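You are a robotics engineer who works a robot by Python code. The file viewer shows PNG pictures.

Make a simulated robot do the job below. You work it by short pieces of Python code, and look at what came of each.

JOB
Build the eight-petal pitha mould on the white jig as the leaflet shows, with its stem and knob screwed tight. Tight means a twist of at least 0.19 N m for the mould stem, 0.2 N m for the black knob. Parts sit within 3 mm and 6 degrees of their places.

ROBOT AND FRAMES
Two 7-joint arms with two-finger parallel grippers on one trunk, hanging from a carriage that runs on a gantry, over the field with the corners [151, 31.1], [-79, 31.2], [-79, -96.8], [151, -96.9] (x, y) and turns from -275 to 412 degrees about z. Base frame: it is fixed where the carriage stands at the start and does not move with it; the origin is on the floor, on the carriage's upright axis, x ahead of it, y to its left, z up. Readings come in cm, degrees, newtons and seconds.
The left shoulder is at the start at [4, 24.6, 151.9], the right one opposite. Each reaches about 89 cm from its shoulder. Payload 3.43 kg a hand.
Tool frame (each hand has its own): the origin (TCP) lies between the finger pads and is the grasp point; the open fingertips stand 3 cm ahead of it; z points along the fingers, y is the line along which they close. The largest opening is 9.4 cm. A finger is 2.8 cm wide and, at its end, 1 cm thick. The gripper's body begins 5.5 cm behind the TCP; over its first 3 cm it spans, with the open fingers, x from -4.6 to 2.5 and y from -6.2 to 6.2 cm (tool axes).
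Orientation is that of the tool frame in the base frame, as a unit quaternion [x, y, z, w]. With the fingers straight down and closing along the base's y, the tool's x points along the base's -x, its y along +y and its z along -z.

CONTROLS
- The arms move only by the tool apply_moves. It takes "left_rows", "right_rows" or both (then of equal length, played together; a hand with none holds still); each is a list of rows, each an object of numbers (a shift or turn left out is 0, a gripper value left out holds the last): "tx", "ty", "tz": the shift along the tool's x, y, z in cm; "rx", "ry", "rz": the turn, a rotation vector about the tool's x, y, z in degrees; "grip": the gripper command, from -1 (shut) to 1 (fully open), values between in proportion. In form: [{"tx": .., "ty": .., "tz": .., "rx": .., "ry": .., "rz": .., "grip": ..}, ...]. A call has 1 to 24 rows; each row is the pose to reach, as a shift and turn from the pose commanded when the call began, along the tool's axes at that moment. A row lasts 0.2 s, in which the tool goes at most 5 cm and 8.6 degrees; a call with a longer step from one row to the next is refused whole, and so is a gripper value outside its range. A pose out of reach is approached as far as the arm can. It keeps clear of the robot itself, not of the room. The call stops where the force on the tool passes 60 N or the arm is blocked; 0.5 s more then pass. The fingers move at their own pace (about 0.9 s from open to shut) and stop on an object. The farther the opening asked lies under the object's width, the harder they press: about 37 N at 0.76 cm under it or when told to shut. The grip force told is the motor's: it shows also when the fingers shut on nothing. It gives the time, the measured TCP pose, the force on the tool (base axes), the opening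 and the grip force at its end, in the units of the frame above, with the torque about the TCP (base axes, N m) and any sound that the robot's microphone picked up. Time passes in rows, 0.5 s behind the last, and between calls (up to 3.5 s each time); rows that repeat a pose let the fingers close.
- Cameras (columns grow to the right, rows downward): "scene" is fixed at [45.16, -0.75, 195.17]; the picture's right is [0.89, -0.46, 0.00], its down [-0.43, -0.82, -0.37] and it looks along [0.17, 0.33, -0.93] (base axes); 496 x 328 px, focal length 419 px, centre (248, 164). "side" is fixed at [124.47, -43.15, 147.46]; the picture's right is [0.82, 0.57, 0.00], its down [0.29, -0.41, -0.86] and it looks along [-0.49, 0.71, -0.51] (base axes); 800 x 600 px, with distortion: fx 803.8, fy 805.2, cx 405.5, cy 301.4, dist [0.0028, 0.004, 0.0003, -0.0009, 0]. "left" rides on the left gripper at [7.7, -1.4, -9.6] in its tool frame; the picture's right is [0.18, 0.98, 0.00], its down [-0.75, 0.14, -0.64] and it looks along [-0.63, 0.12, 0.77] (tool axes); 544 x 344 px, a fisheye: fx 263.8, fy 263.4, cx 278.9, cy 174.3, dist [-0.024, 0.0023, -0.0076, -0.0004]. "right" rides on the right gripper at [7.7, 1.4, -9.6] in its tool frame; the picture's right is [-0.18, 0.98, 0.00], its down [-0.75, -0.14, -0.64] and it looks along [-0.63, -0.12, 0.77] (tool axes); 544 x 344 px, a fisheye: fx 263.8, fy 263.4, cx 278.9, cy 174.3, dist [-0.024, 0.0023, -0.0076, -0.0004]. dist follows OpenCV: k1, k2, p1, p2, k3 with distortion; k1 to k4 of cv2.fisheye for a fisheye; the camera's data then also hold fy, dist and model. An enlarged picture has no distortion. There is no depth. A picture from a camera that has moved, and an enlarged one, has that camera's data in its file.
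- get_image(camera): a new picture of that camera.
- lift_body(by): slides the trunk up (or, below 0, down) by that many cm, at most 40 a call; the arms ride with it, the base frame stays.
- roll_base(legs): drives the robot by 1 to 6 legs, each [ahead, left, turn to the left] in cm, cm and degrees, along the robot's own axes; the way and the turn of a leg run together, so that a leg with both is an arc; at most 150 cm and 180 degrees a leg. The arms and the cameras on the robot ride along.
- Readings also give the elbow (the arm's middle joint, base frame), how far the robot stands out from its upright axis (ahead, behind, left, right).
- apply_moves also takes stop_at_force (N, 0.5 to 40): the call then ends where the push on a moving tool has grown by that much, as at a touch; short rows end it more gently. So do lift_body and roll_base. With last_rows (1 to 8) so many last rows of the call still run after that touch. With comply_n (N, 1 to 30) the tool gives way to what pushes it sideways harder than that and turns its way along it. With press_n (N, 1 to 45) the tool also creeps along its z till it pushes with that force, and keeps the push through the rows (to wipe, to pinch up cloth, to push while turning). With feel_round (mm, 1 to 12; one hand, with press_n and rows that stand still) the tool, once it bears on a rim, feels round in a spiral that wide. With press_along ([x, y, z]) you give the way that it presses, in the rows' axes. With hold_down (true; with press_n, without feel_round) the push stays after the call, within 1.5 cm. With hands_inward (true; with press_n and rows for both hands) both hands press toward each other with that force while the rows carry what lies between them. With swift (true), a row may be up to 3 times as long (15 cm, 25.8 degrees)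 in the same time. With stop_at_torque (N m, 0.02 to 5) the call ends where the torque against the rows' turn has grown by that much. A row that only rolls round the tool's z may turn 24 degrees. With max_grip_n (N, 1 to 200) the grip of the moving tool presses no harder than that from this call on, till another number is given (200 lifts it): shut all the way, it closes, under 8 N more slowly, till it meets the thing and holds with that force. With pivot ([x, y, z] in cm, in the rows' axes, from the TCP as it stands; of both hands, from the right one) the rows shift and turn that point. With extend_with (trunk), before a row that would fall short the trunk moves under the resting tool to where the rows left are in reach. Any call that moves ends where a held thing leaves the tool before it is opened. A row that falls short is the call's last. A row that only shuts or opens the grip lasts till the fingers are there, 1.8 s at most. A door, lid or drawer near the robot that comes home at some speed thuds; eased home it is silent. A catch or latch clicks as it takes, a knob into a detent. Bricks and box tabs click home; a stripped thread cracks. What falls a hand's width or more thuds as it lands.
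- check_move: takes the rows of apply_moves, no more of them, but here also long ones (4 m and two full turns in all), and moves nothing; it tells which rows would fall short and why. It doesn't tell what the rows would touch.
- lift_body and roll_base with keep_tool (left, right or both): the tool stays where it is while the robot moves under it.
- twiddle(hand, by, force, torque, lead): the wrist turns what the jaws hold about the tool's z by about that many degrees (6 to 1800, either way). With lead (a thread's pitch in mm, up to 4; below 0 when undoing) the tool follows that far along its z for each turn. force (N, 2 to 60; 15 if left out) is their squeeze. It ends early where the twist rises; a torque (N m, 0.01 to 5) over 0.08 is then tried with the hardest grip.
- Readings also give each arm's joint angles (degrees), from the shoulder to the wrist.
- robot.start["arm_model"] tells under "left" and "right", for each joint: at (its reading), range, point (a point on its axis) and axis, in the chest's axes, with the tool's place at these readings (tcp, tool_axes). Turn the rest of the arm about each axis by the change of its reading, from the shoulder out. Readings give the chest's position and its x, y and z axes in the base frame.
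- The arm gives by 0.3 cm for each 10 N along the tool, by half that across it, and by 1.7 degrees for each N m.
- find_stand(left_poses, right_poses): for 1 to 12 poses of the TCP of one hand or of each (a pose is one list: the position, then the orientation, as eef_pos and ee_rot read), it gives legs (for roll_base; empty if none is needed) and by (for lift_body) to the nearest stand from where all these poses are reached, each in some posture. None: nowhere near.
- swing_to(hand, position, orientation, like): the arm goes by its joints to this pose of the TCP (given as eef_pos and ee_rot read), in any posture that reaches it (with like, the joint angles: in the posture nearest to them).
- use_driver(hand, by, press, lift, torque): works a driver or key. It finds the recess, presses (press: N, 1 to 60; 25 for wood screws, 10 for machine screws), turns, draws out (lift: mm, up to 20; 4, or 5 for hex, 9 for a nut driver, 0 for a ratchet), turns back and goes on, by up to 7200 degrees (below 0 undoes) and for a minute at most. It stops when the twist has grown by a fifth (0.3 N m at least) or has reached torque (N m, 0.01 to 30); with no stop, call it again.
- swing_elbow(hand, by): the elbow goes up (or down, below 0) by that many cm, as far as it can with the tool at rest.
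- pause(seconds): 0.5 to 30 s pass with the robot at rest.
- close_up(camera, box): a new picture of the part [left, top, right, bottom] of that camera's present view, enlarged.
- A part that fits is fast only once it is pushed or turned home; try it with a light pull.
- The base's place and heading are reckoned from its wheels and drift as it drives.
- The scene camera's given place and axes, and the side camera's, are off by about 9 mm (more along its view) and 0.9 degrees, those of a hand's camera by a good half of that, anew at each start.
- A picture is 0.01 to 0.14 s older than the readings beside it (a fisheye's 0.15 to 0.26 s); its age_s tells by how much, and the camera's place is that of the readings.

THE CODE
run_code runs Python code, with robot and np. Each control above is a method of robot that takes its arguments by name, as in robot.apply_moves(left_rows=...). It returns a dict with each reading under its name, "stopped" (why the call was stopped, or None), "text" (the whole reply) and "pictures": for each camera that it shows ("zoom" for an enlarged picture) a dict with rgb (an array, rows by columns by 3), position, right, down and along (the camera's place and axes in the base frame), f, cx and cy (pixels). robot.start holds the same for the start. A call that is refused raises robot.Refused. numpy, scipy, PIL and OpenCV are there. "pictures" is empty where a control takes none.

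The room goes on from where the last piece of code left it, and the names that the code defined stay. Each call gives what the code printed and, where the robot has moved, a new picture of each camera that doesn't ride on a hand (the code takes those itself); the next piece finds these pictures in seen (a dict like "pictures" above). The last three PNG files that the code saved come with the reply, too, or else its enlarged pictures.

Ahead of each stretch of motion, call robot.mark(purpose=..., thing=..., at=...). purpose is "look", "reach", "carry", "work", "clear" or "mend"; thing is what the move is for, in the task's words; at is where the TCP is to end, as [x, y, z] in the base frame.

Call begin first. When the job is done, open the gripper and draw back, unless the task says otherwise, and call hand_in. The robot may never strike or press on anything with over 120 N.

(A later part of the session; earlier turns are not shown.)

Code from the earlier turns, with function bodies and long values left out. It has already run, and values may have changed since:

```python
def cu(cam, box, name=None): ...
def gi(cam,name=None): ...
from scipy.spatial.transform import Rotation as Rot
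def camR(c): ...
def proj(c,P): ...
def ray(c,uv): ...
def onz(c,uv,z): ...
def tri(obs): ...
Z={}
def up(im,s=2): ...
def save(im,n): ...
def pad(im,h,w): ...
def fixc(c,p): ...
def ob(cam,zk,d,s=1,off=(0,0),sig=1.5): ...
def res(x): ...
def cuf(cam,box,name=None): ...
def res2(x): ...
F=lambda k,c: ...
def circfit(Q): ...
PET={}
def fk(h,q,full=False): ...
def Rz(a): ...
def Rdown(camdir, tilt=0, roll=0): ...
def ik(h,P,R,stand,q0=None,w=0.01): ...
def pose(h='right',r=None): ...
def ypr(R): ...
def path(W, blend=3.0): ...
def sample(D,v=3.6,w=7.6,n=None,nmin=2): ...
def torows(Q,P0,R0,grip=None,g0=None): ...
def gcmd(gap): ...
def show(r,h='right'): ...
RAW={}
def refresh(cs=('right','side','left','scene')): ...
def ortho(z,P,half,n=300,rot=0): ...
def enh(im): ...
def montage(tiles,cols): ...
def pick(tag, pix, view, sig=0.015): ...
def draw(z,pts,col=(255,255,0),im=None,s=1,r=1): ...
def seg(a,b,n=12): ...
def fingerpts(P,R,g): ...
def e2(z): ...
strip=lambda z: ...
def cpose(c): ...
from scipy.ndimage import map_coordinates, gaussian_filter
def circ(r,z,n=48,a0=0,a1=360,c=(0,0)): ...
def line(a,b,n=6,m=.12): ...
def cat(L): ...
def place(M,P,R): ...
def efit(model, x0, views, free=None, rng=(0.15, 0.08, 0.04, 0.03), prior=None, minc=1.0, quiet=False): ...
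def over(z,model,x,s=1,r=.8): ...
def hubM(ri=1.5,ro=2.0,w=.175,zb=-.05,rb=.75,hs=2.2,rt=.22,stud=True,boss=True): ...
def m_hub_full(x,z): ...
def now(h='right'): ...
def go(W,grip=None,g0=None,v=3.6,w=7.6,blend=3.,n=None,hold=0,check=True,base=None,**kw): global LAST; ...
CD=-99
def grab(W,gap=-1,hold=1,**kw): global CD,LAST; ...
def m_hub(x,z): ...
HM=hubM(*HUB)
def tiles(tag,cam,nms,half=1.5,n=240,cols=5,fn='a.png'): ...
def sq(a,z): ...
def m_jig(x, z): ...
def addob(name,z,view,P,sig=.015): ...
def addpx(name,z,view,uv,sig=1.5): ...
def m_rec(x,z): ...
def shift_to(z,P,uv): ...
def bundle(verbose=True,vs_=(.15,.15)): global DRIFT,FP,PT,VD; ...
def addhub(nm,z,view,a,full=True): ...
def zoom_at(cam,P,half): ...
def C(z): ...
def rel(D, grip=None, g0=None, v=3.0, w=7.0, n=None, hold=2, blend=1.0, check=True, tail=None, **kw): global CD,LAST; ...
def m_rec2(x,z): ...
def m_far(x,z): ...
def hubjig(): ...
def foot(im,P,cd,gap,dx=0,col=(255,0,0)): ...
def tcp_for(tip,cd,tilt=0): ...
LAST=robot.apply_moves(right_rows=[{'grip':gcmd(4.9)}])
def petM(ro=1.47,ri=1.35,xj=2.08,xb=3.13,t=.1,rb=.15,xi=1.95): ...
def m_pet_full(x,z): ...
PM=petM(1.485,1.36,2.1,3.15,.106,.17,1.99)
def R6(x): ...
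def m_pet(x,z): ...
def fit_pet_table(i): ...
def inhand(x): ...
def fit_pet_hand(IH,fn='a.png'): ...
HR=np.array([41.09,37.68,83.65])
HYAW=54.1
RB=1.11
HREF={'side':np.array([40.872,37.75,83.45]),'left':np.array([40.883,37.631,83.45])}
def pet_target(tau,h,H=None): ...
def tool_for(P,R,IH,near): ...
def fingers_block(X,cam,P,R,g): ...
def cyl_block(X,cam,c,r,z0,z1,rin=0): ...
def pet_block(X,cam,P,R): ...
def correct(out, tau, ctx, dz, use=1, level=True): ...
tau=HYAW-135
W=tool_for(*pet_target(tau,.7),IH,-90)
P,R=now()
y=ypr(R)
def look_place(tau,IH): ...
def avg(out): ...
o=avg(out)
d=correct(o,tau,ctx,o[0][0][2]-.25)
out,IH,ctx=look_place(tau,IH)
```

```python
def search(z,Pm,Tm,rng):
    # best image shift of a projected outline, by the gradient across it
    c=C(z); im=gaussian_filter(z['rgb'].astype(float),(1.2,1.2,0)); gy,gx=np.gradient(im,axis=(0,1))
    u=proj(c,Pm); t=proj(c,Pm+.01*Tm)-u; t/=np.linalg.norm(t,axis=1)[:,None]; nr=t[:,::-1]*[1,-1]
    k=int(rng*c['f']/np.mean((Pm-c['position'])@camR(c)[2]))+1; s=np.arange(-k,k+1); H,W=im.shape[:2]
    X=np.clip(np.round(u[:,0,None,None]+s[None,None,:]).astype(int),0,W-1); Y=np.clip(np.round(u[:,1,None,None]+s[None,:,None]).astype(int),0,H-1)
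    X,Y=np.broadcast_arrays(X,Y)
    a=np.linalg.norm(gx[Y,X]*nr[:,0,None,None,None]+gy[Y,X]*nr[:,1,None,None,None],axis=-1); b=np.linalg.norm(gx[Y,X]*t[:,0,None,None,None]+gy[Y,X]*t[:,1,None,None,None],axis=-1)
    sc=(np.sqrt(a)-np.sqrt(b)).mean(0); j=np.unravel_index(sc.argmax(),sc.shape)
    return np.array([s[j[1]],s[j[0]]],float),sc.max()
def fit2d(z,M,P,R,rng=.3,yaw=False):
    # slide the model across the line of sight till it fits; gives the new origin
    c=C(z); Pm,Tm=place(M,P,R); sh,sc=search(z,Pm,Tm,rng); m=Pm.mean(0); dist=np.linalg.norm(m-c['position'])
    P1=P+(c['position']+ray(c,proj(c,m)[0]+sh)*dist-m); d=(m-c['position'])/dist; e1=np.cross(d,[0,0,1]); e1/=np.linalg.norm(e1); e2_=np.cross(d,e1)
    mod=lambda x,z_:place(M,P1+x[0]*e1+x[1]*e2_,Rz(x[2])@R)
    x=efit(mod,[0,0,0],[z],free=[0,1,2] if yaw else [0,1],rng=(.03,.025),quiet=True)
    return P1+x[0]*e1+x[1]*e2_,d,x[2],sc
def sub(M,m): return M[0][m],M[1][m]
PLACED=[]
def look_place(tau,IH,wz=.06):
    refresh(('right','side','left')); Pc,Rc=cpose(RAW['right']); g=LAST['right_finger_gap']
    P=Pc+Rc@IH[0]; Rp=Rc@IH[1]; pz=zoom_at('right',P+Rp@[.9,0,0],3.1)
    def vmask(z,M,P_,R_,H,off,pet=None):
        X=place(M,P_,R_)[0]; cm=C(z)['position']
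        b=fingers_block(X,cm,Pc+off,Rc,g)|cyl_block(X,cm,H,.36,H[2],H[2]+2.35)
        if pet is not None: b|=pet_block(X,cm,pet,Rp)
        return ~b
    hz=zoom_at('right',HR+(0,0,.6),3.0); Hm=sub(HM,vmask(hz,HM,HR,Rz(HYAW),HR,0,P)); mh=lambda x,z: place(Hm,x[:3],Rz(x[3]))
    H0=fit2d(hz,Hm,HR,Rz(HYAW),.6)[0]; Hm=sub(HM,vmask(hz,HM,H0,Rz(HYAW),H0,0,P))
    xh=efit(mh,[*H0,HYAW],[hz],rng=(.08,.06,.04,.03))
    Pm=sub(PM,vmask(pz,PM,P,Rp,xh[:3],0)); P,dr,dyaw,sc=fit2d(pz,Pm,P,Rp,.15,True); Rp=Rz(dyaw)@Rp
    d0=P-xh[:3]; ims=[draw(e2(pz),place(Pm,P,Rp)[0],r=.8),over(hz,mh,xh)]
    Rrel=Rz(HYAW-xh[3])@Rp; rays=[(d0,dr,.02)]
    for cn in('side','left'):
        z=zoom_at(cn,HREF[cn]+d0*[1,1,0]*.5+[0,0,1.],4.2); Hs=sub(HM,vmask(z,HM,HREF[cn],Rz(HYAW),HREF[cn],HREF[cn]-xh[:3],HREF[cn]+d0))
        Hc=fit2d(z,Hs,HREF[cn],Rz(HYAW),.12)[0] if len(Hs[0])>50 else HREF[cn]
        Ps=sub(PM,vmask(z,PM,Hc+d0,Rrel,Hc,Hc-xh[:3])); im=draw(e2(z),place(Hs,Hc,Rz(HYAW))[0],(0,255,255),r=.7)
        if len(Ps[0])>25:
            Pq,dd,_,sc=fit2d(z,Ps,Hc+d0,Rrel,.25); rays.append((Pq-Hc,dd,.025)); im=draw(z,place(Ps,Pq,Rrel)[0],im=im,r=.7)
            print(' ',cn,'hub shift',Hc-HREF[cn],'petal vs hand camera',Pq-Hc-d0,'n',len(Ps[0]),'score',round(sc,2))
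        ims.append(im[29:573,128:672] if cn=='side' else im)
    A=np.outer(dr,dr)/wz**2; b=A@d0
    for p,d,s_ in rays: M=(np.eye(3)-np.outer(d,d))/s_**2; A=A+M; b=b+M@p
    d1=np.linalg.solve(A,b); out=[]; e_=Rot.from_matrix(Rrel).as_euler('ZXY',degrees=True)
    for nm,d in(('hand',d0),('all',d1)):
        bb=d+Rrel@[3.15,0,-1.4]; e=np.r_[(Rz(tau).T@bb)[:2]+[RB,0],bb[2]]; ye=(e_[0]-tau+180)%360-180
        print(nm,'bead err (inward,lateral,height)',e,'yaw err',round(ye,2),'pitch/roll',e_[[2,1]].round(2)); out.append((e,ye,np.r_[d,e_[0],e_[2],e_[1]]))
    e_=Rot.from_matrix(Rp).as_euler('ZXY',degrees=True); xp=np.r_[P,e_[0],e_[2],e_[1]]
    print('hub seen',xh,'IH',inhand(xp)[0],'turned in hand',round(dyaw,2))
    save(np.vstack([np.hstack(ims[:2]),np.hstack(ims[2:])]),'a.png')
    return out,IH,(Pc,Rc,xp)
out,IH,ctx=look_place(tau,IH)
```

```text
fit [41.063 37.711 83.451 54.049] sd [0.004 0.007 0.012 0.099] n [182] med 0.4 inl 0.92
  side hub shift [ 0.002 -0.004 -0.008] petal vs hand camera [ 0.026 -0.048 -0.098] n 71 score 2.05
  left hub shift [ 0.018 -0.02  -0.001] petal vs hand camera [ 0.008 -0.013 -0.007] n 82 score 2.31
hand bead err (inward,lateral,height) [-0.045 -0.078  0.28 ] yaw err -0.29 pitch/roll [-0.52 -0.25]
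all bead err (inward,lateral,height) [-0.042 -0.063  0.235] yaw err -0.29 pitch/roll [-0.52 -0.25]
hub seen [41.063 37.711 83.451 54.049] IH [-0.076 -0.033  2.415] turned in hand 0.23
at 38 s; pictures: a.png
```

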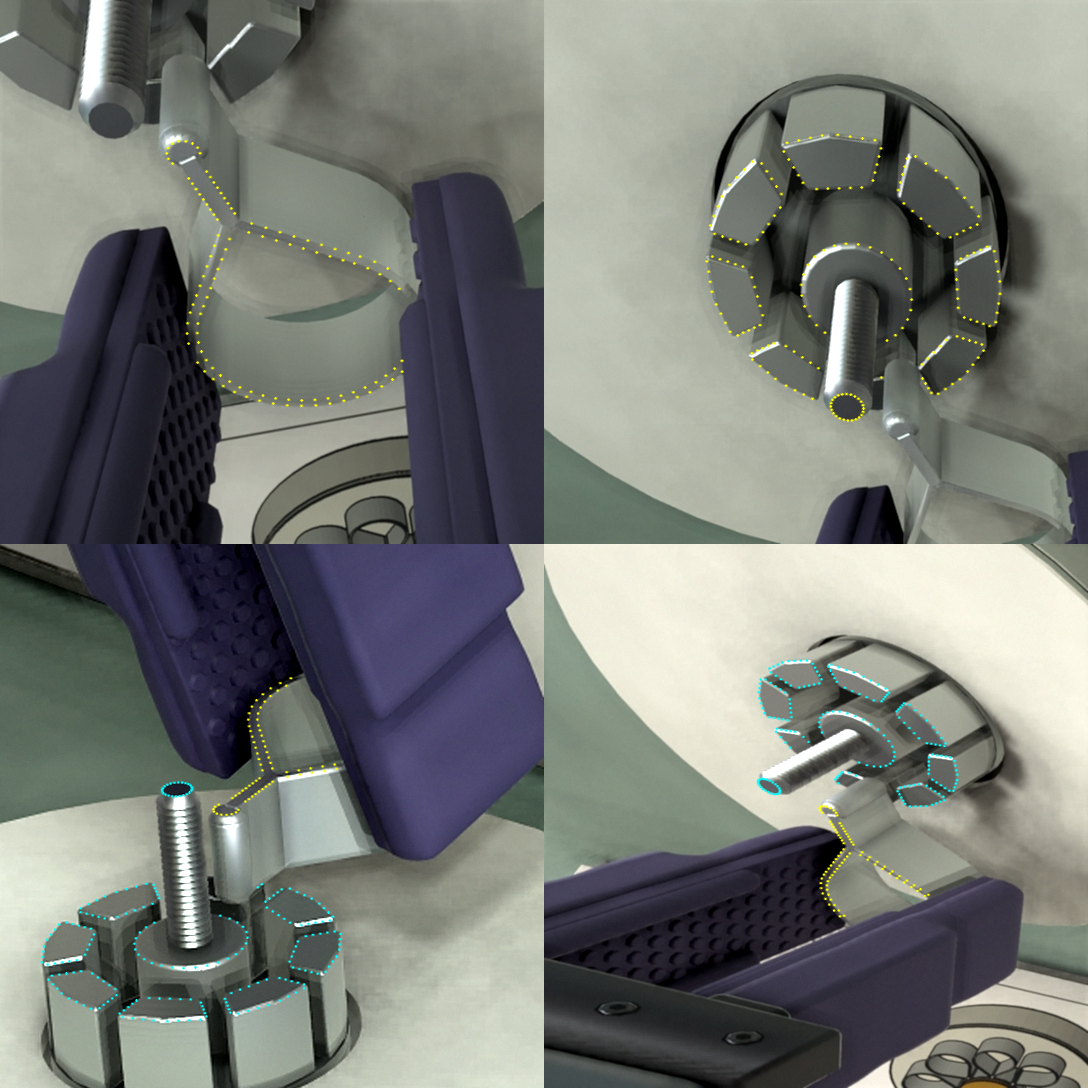

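```python
d=correct(out,tau,ctx,0.05,level=False); print(d)
d2=d.copy(); d2[2]=-(out[1][0][2]+1.3+.1)
rel([d,d2],v=.28,hold=2,blend=.05,stop_at_force=3); out,IH,ctx=look_place(tau,IH)
```

```text
[ 0.057 -0.034 -0.05   0.294 -0.     0.   ]
t 40.8 P [40.29 41.1  86.12] ypr [-93.69 -17.66   0.  ] F [0.4, -0.4, -0.4] T [-0.03, 0.02, 0.0] gap 2.87 gf 18.3 q [50.3, -5.6, -89.4, 49.1, -52.5, -46.7, 143.8] stopped: stopped in row 9 (right hand): the force on the tool changed by as much as was asked; the commanded pose now lies on the row's line, as far along as the tool got
["right joints allow a turn about the tool's z of: [120.0, -360.0]", "stopped in row 9 (right hand): the force on the tool changed by as much as was asked; the commanded pose now lies on the row's line, as far along as the tool got"]
fit [41.145 37.718 83.579 54.176] sd [0.004 0.007 0.011 0.088] n [203] med 0.45 inl 0.88
  side hub shift [ 0.004 -0.    -0.005] petal vs hand camera [ 0.001 -0.007 -0.01 ] n 70 score 1.89
  left hub shift [ 0.015 -0.008  0.007] petal vs hand camera [ 0.014 -0.005  0.009] n 80 score 2.44
hand bead err (inward,lateral,height) [-0.027 -0.03  -1.284] yaw err 0.09 pitch/roll [-0.5  -0.23]
all bead err (inward,lateral,height) [-0.02  -0.026 -1.281] yaw err 0.09 pitch/roll [-0.5  -0.23]
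hub seen [41.145 37.718 83.579 54.176] IH [-0.087 -0.032  2.409] turned in hand 0.74
at 41 s; pictures: scene, side, a.png
```

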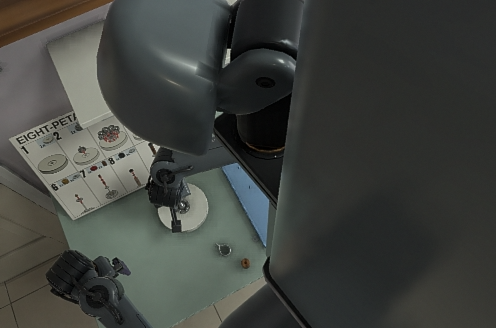

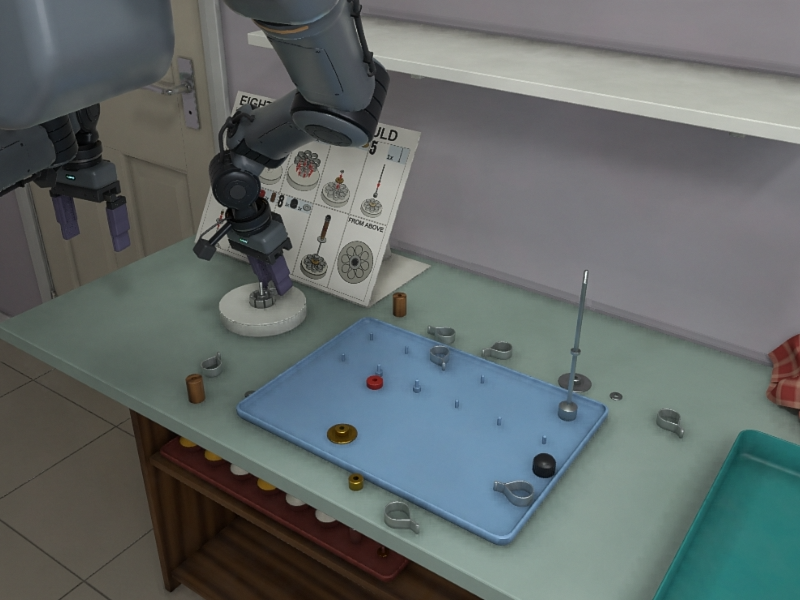

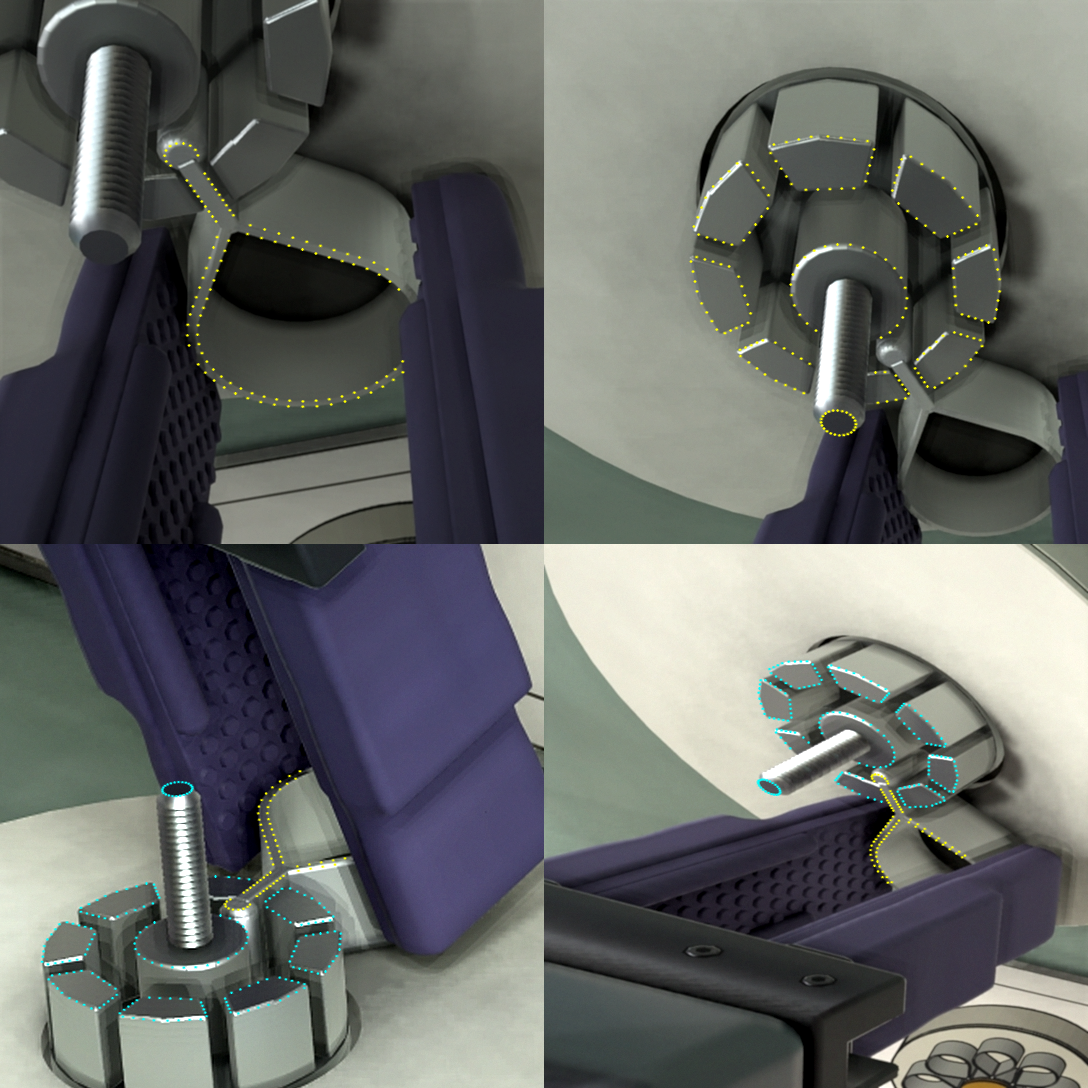

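```python
def go(W,grip=None,g0=None,v=3.6,w=7.6,blend=3.,hold=2,pre=None,**kw):
    global LAST,CD
    P,R=now(); y=ypr(R); W=[list(a)+[0]*(6-len(a)) for a in W]; y[0]+=360*round((CD-y[0])/360); R=Rdown(*y)
    D=path([np.r_[P,y]]+W,blend); room=24-hold-(pre is not None)
    Q=sample(D,v,w)
    while len(Q)>room and v<4.75: v=min(4.75,v+.15); w=min(8.3,w+.1); Q=sample(D,v,w)
    if len(Q)>room: print('too long',len(Q)); return None
    rows=torows(Q,P,R,grip,g0); rows+=[rows[-1]]*hold
    if pre is not None: rows=[{'grip':float(pre)}]+rows
    t=robot.check_move(right_rows=rows)['text']
    if 'short' in t: print('CHECK:',t); return None
    LAST=robot.apply_moves(right_rows=rows,**kw); CD=W[-1][3]; show(LAST)
    print('elbow',LAST['right_elbow'],[l for l in LAST['text'].split('\n') if not l.startswith(('clock','left_','right_','trunk','robot x','stands','chest'))]); return LAST
def reach(thing,tip,cd,gap,rel_gap,h=2.2,up_=91.5,tilt=0):
    P,R=now(); y=ypr(R); y[0]+=360*round((CD-y[0])/360); T=tcp_for(np.array(tip)+(0,0,h),cd,tilt)
    robot.mark(purpose='reach',thing=thing,at=[float(a) for a in tcp_for(tip,cd,tilt)])
    u=(T-P)[:2]; u=u/np.linalg.norm(u)
    return go([[P[0],P[1],max(up_,P[2]+3),*y],[T[0]-u[0]*1.5,T[1]-u[1]*1.5,max(T[2]+2.5,min(up_,90)),cd,tilt],[*T,cd,tilt]],grip=gcmd(gap),g0=4,pre=None if rel_gap is None else gcmd(rel_gap))
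def check_seated(taus,fn='b.png'):
    RAW['side']=gi('side'); RAW['left']=gi('left'); ims=[]
    for cn in('side','left'):
        z=zoom_at(cn,HREF[cn],6.2); im=e2(z)['rgb'].copy()
        for t in taus:
            P,R=pet_target(t,-1.3,HREF[cn]); im=draw(z,place(PM,P,R)[0][::2],im=im,r=.6)
        ims.append(pad(im,602,im.shape[1]))
    save(np.hstack(ims),fn)
PLACED=[tau]; HR=np.array([41.08,37.72,83.55])
c_=PET[8][0]
reach('petal',c_+(0,-.15,-.5),0,3.9,3.7)
x=fit_pet_table(8); check_seated(PLACED)
```

```text
t 45.7 P [85.59 12.69 85.61] ypr [ 0.23 -0.11  0.23] F [-0.3, 0.1, 0.0] T [0.01, -0.02, 0.01] gap 3.85 gf 0.1 q [43.2, 71.2, -122.9, 118.4, -15.0, -41.2, 30.7] stopped: None
elbow [107.61, 17.02, 132.82] ["right joints allow a turn about the tool's z of: [140.0, -210.0]"]
fit [85.528 12.717 81.224 -8.239] sd [0.01  0.003 0.018 0.13 ] n [114] med 0.39 inl 0.84
at 46 s; pictures: scene, side, a.png, b.png
```

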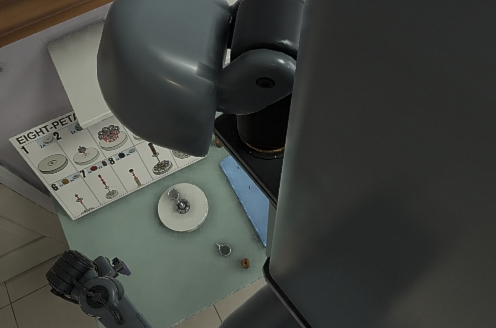

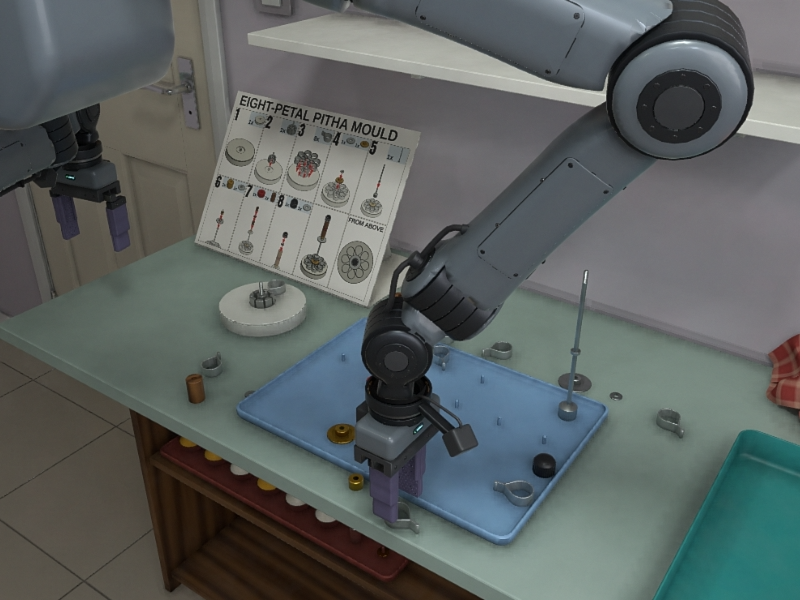

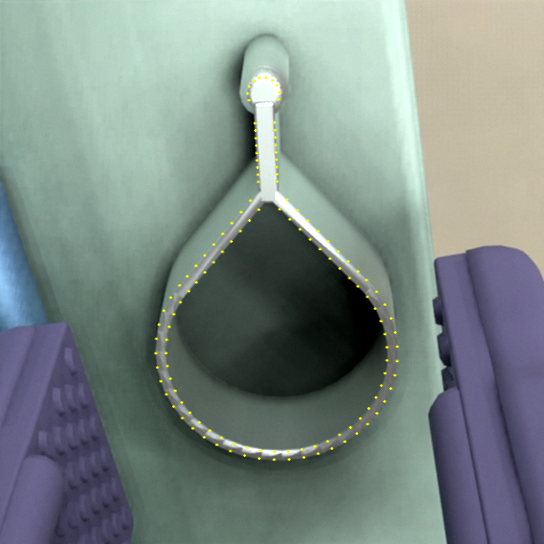

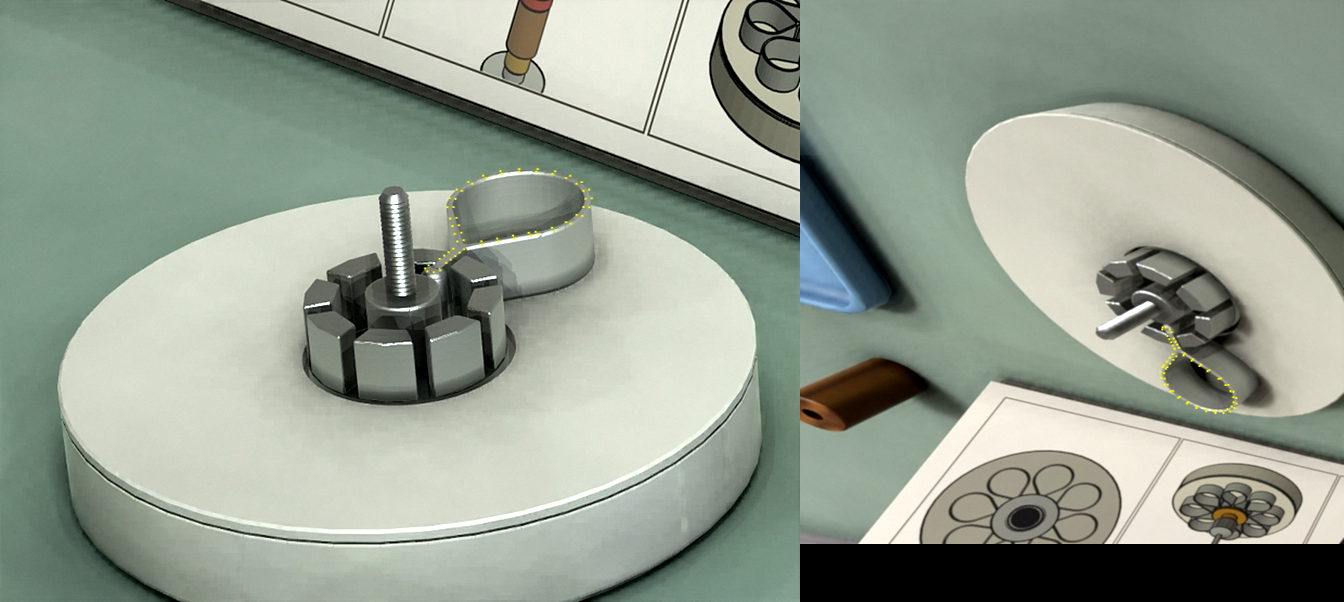

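```python
def pick_petal(x,depth=.5,off=(0,0)):
    global IH
    Pc,Rc=cpose(RAW['right']); d=np.r_[x[:2]+off,x[2]-depth]-(Pc+3*Rc[:,2])
    r=rel([d],v=1.4,hold=1,tail=-1,max_grip_n=20)
    RAW['right']=gi('right'); Pc,Rc=cpose(RAW['right'])
    P=Pc+Rc@[0,0,3-depth]; R=Rz(x[3]); pz=zoom_at('right',P+R@[.9,0,0],3.1); g=LAST['right_finger_gap']
    Pm=sub(PM,~fingers_block(place(PM,P,R)[0],C(pz)['position'],Pc,Rc,g))
    P,_,dy,sc=fit2d(pz,Pm,P,R,.4,True); mod=lambda x,z:place(Pm,x[:3],Rz(x[3]))
    y=efit(mod,[*P,x[3]+dy],[pz],rng=(.12,.08,.05,.03,.03)); IH=inhand(y); print('in hand',IH[0],'score',round(sc,2))
    save(over(pz,mod,y),'c.png'); return y
def carry_petal(tau,h=.9,out_=.15,via=None):
    global IH,out,ctx
    P,R=now(); y=ypr(R); y[0]+=360*round((CD-y[0])/360)
    Pt,Rt=pet_target(tau,h); W=tool_for(Pt-Rz(tau)@[out_,0,0],Rt,IH,CD); W[4:]=0; print('to',W)
    robot.mark(purpose='carry',thing='petal',at=[float(a) for a in W[:3]-(0,0,h+1.3)])
    u=(W-np.r_[P,y])[:2]; u/=np.linalg.norm(u)
    r=go([[P[0],P[1],90,*y]]+(via or [])+[[W[0]-u[0],W[1]-u[1],92.5,W[3]],W],blend=2.5)
    if r is not None: out,IH,ctx=look_place(tau,IH)
y=pick_petal(x,.55,(0,-.22))
if 2.7<LAST['right_finger_gap']<3.05:
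    tau=HYAW-45; carry_petal(tau)
```

```text
t 47.9 P [85.24 12.51 83.75] ypr [ 0.23 -0.11  0.23] F [0.0, -1.1, -0.3] T [0.02, -0.03, -0.01] gap 2.91 gf 17.1 q [41.3, 68.4, -122.8, 115.1, -13.0, -40.7, 30.7] stopped: None
["right joints allow a turn about the tool's z of: [150.0, -210.0]"]
fit [85.494 12.489 81.251 -8.325] sd [0.014 0.006 0.028 0.211] n [93] med 0.7 inl 0.9
in hand [0.052 0.013 2.487] score 2.37
to [36.682 37.011 88.337 17.591  0.     0.   ]
t 52.4 P [36.62 37.06 88.4 ] ypr [17.61  0.23 -0.04] F [-1.5, -0.3, -0.3] T [-0.01, -0.02, 0.02] gap 2.91 gf 17.4 q [59.9, -18.1, -103.9, 34.6, -64.4, -13.2, 46.4] stopped: None
elbow [60.17, 26.99, 127.69] ["right joints allow a turn about the tool's z of: [180.0, -250.0]"]
fit [41.169 37.73  83.523 54.187] sd [0.004 0.002 0.016 0.069] n [193] med 0.53 inl 0.87
  side hub shift [ 0.003 -0.    -0.004] petal vs hand camera [ 0.022 -0.007 -0.04 ] n 72 score 2.19
  left hub shift [0.009 0.008 0.016] petal vs hand camera [ 0.018 -0.035 -0.021] n 58 score 2.46
hand bead err (inward,lateral,height) [-0.135  0.054  0.836] yaw err -0.03 pitch/roll [-0.57 -0.1 ]
all bead err (inward,lateral,height) [-0.127  0.044  0.81 ] yaw err -0.03 pitch/roll [-0.57 -0.1 ]
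hub seen [41.169 37.73  83.523 54.187] IH [0.042 0.017 2.482] turned in hand 0.02
at 52 s; pictures: scene, side, c.png, a.png
```

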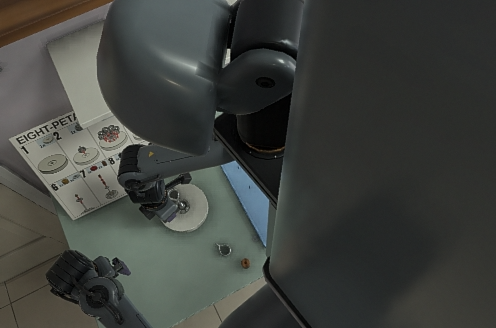

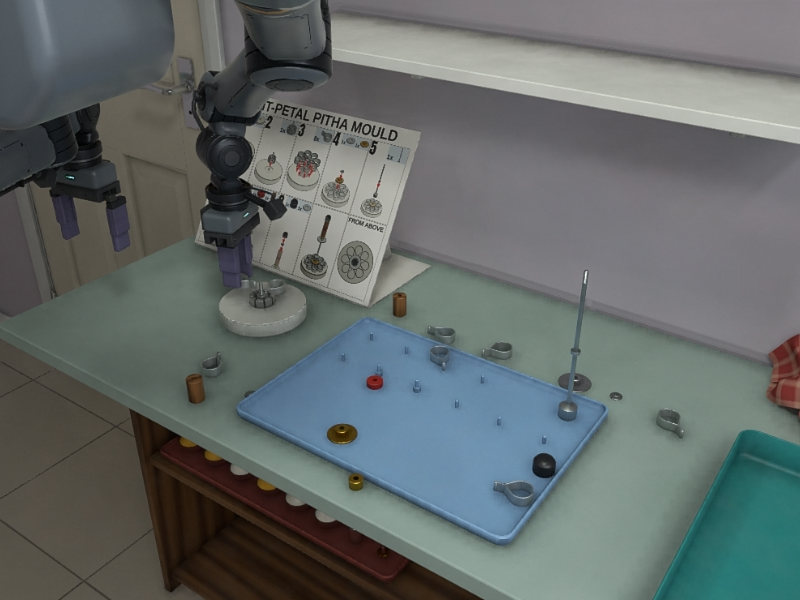

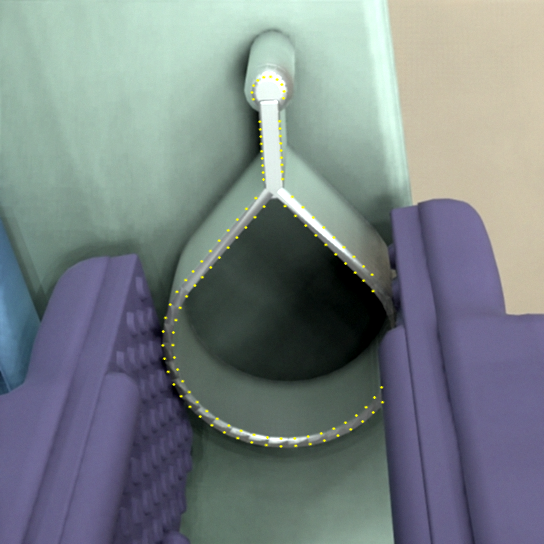

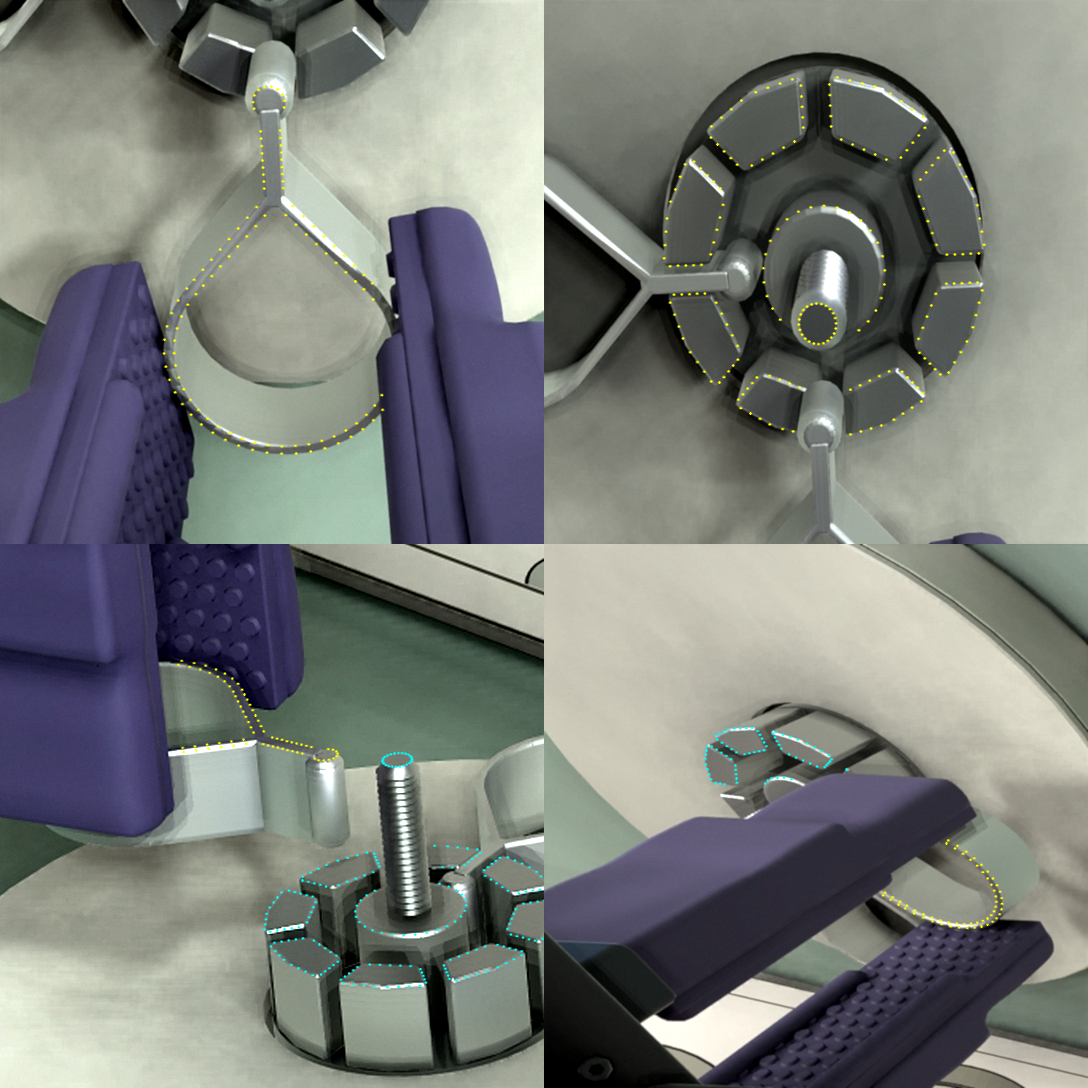

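```python
def insert_petal(tau,bottom=-1.4,tol=.16):
    # bottom: height of the petal's lower edge, from the teeth's top, at which to end
    global out,IH,ctx
    rel([correct(out,tau,ctx,out[1][0][2]-.22,level=False)]); out,IH,ctx=look_place(tau,IH)
    e=out[1][0]
    if abs(e[0])>tol or abs(e[1])>tol or abs(out[1][1])>2 or e[2]<.05: print('not lined up'); return False
    d=correct(out,tau,ctx,0.04,level=False); d2=d.copy(); d2[2]=-(e[2]-bottom)
    rel([d,d2],v=.28,hold=2,blend=.05,stop_at_force=3); out,IH,ctx=look_place(tau,IH); return True
insert_petal(tau)
```

```text
t 53.5 P [36.75 36.95 87.72] ypr [17.49  0.23 -0.03] F [0.0, 1.1, 0.1] T [-0.02, 0.03, 0.0] gap 2.91 gf 17.6 q [59.2, -18.6, -104.3, 33.0, -63.7, -12.8, 45.6] stopped: None
["right joints allow a turn about the tool's z of: [180.0, -240.0]"]
fit [40.991 37.559 83.434 54.122] sd [0.004 0.002 0.015 0.068] n [191] med 0.38 inl 0.88
  side hub shift [-0.002 -0.004 -0.002] petal vs hand camera [ 0.076  0.004 -0.1  ] n 72 score 2.46
  left hub shift [-0.006  0.003 -0.003] petal vs hand camera [ 0.038 -0.035 -0.004] n 58 score 2.25
hand bead err (inward,lateral,height) [-0.059 -0.02   0.257] yaw err -0.0 pitch/roll [-0.56 -0.27]
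all bead err (inward,lateral,height) [-0.025 -0.028  0.213] yaw err -0.0 pitch/roll [-0.56 -0.27]
hub seen [40.991 37.559 83.434 54.122] IH [0.039 0.016 2.48 ] turned in hand 0.03
t 55.8 P [36.77 36.91 86.3 ] ypr [17.49  0.23 -0.03] F [0.0, 0.0, 1.1] T [0.03, -0.01, 0.03] gap 2.91 gf 17.5 q [57.4, -21.2, -105.7, 26.7, -61.8, -11.2, 42.6] stopped: stopped in row 9 (right hand): the force on the tool changed by as much as was asked; the commanded pose now lies on the row's line, as far along as the tool got
["right joints allow a turn about the tool's z of: [190.0, -240.0]", "stopped in row 9 (right hand): the force on the tool changed by as much as was asked; the commanded pose now lies on the row's line, as far along as the tool got"]
fit [41.111 37.627 83.563 53.996] sd [0.005 0.002 0.019 0.087] n [184] med 0.52 inl 0.84
  side hub shift [-0.001 -0.003 -0.003] petal vs hand camera [ 0.054 -0.033 -0.115] n 72 score 2.36
  left hub shift [0. 0. 0.] petal vs hand camera [-0.009 -0.058 -0.059] n 58 score 2.55
hand bead err (inward,lateral,height) [ 0.026  0.015 -1.181] yaw err 0.27 pitch/roll [-0.51 -0.17]
all bead err (inward,lateral,height) [ 0.022  0.005 -1.273] yaw err 0.27 pitch/roll [-0.51 -0.17]
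hub seen [41.111 37.627 83.563 53.996] IH [0.046 0.018 2.484] turned in hand 0.19
at 56 s; pictures: scene, side, a.png
```

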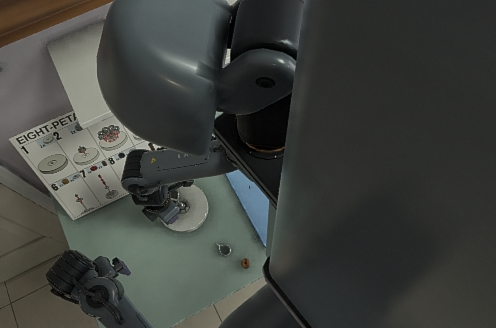

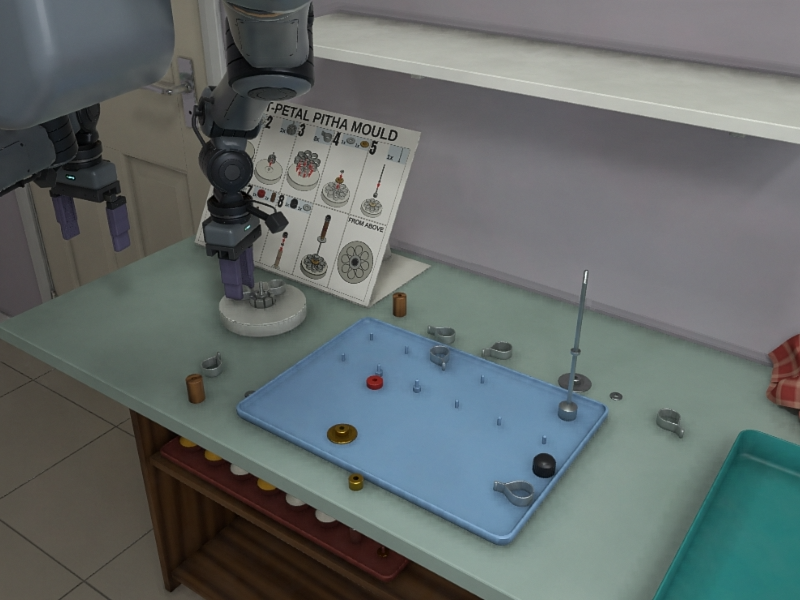

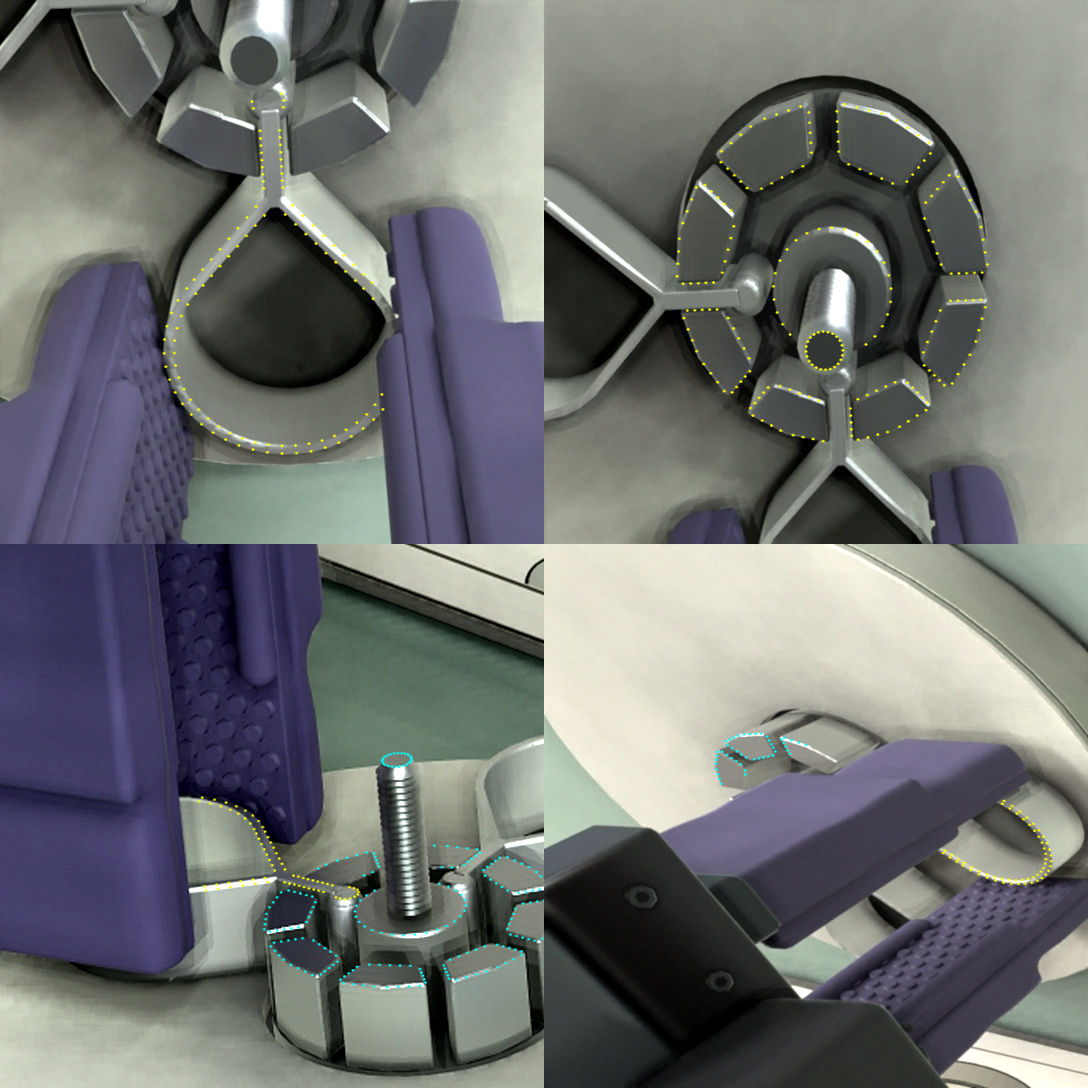

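```python
PLACED.append(tau)
c_,t=PET[1]
reach('petal',c_+(0,0,-.5),t,4.2,3.7)
x=fit_pet_table(1); check_seated(PLACED)
```

```text
t 60.4 P [45.96 21.43 85.67] ypr [-242.67    0.04    0.16] F [-0.6, 0.8, 0.1] T [-0.03, -0.01, -0.01] gap 4.19 gf 0.0 q [66.7, -5.3, -127.2, 85.2, -53.3, -20.5, -15.1] stopped: None
elbow [66.97, 32.0, 128.95] ["right joints allow a turn about the tool's z of: [360.0, -170.0]"]
fit [ 46.252  21.501  81.15  116.979] sd [0.003 0.009 0.021 0.089] n [109] med 0.46 inl 0.93
at 60 s; pictures: scene, side, a.png, b.png
```

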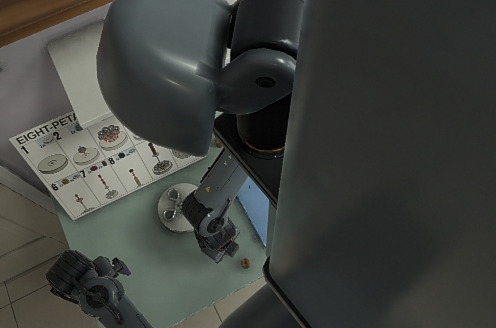

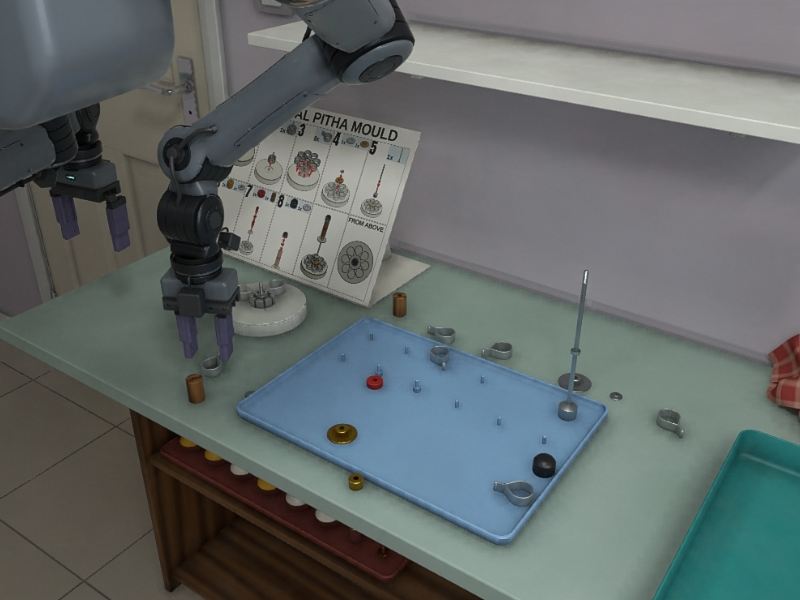

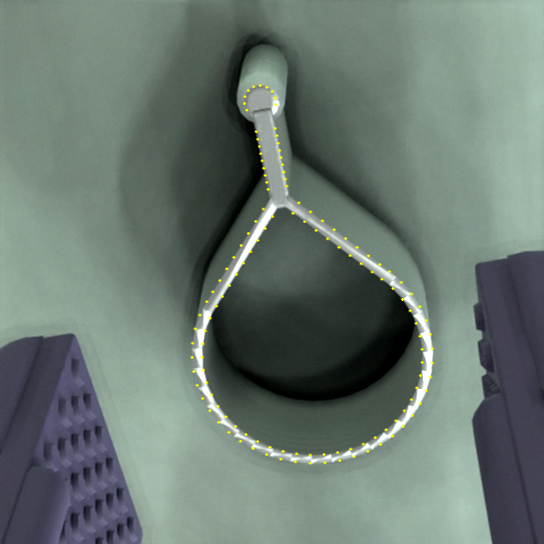

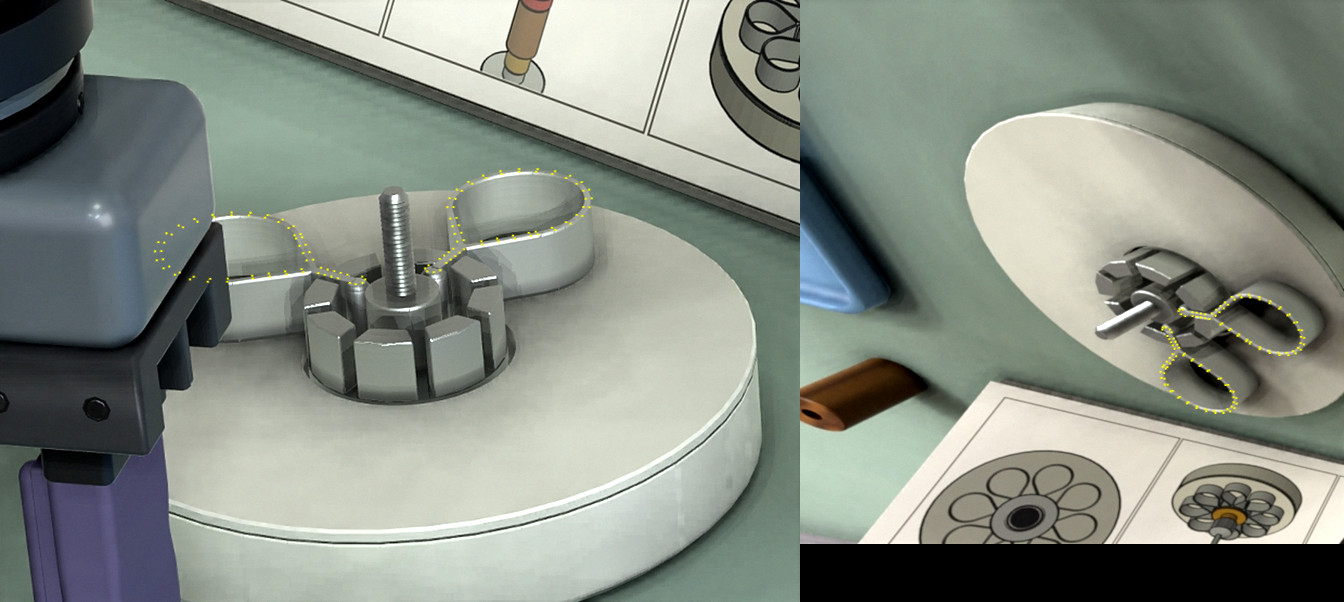

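```python
y=pick_petal(x,.55)
if 2.7<LAST['right_finger_gap']<3.05:
    tau=HYAW+45; carry_petal(tau)
z=cu('side',[380,30,800,190],'b.png'); z['cam']='side'; Z['shelf']=z
```

```text
t 62.8 P [46.08 21.29 83.55] ypr [-242.67    0.04    0.16] F [-0.6, -0.7, 0.1] T [0.0, 0.0, 0.01] gap 2.93 gf 17.7 q [62.5, -4.3, -125.7, 81.3, -53.0, -22.4, -19.7] stopped: None
["right joints allow a turn about the tool's z of: [360.0, -170.0]"]
fit [ 46.099  21.365  81.192 116.857] sd [0.003 0.01  0.02  0.091] n [102] med 0.29 inl 0.93
in hand [-0.005 -0.001  2.371] score 3.15
to [41.79  33.368 88.221 99.543  0.     0.   ]
t 65.1 P [41.92 33.38 88.51] ypr [-260.34    0.06   -0.25] F [-0.1, -0.4, -1.0] T [-0.01, 0.0, 0.03] gap 2.93 gf 18.0 q [67.8, -6.5, -116.9, 64.9, -59.4, -10.5, -15.0] stopped: None
elbow [65.93, 31.91, 130.1] ["right joints allow a turn about the tool's z of: [310.0, -180.0]"]
fit [41.144 37.745 83.59  54.185] sd [0.003 0.004 0.018 0.09 ] n [158] med 0.42 inl 0.85
  side hub shift [-0.002  0.005  0.009] petal vs hand camera [ 0.013 -0.027 -0.051] n 54 score 2.31
  left hub shift [ 0.023 -0.008  0.014] petal vs hand camera [-0.013  0.007 -0.01 ] n 31 score 3.12
hand bead err (inward,lateral,height) [-0.067 -0.173  1.071] yaw err 0.13 pitch/roll [-0.11 -0.5 ]
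all bead err (inward,lateral,height) [-0.075 -0.172  1.038] yaw err 0.13 pitch/roll [-0.11 -0.5 ]
hub seen [41.144 37.745 83.59  54.185] IH [-0.004  0.003  2.372] turned in hand 0.02
at 65 s; pictures: scene, side, c.png, a.png, b.png
```

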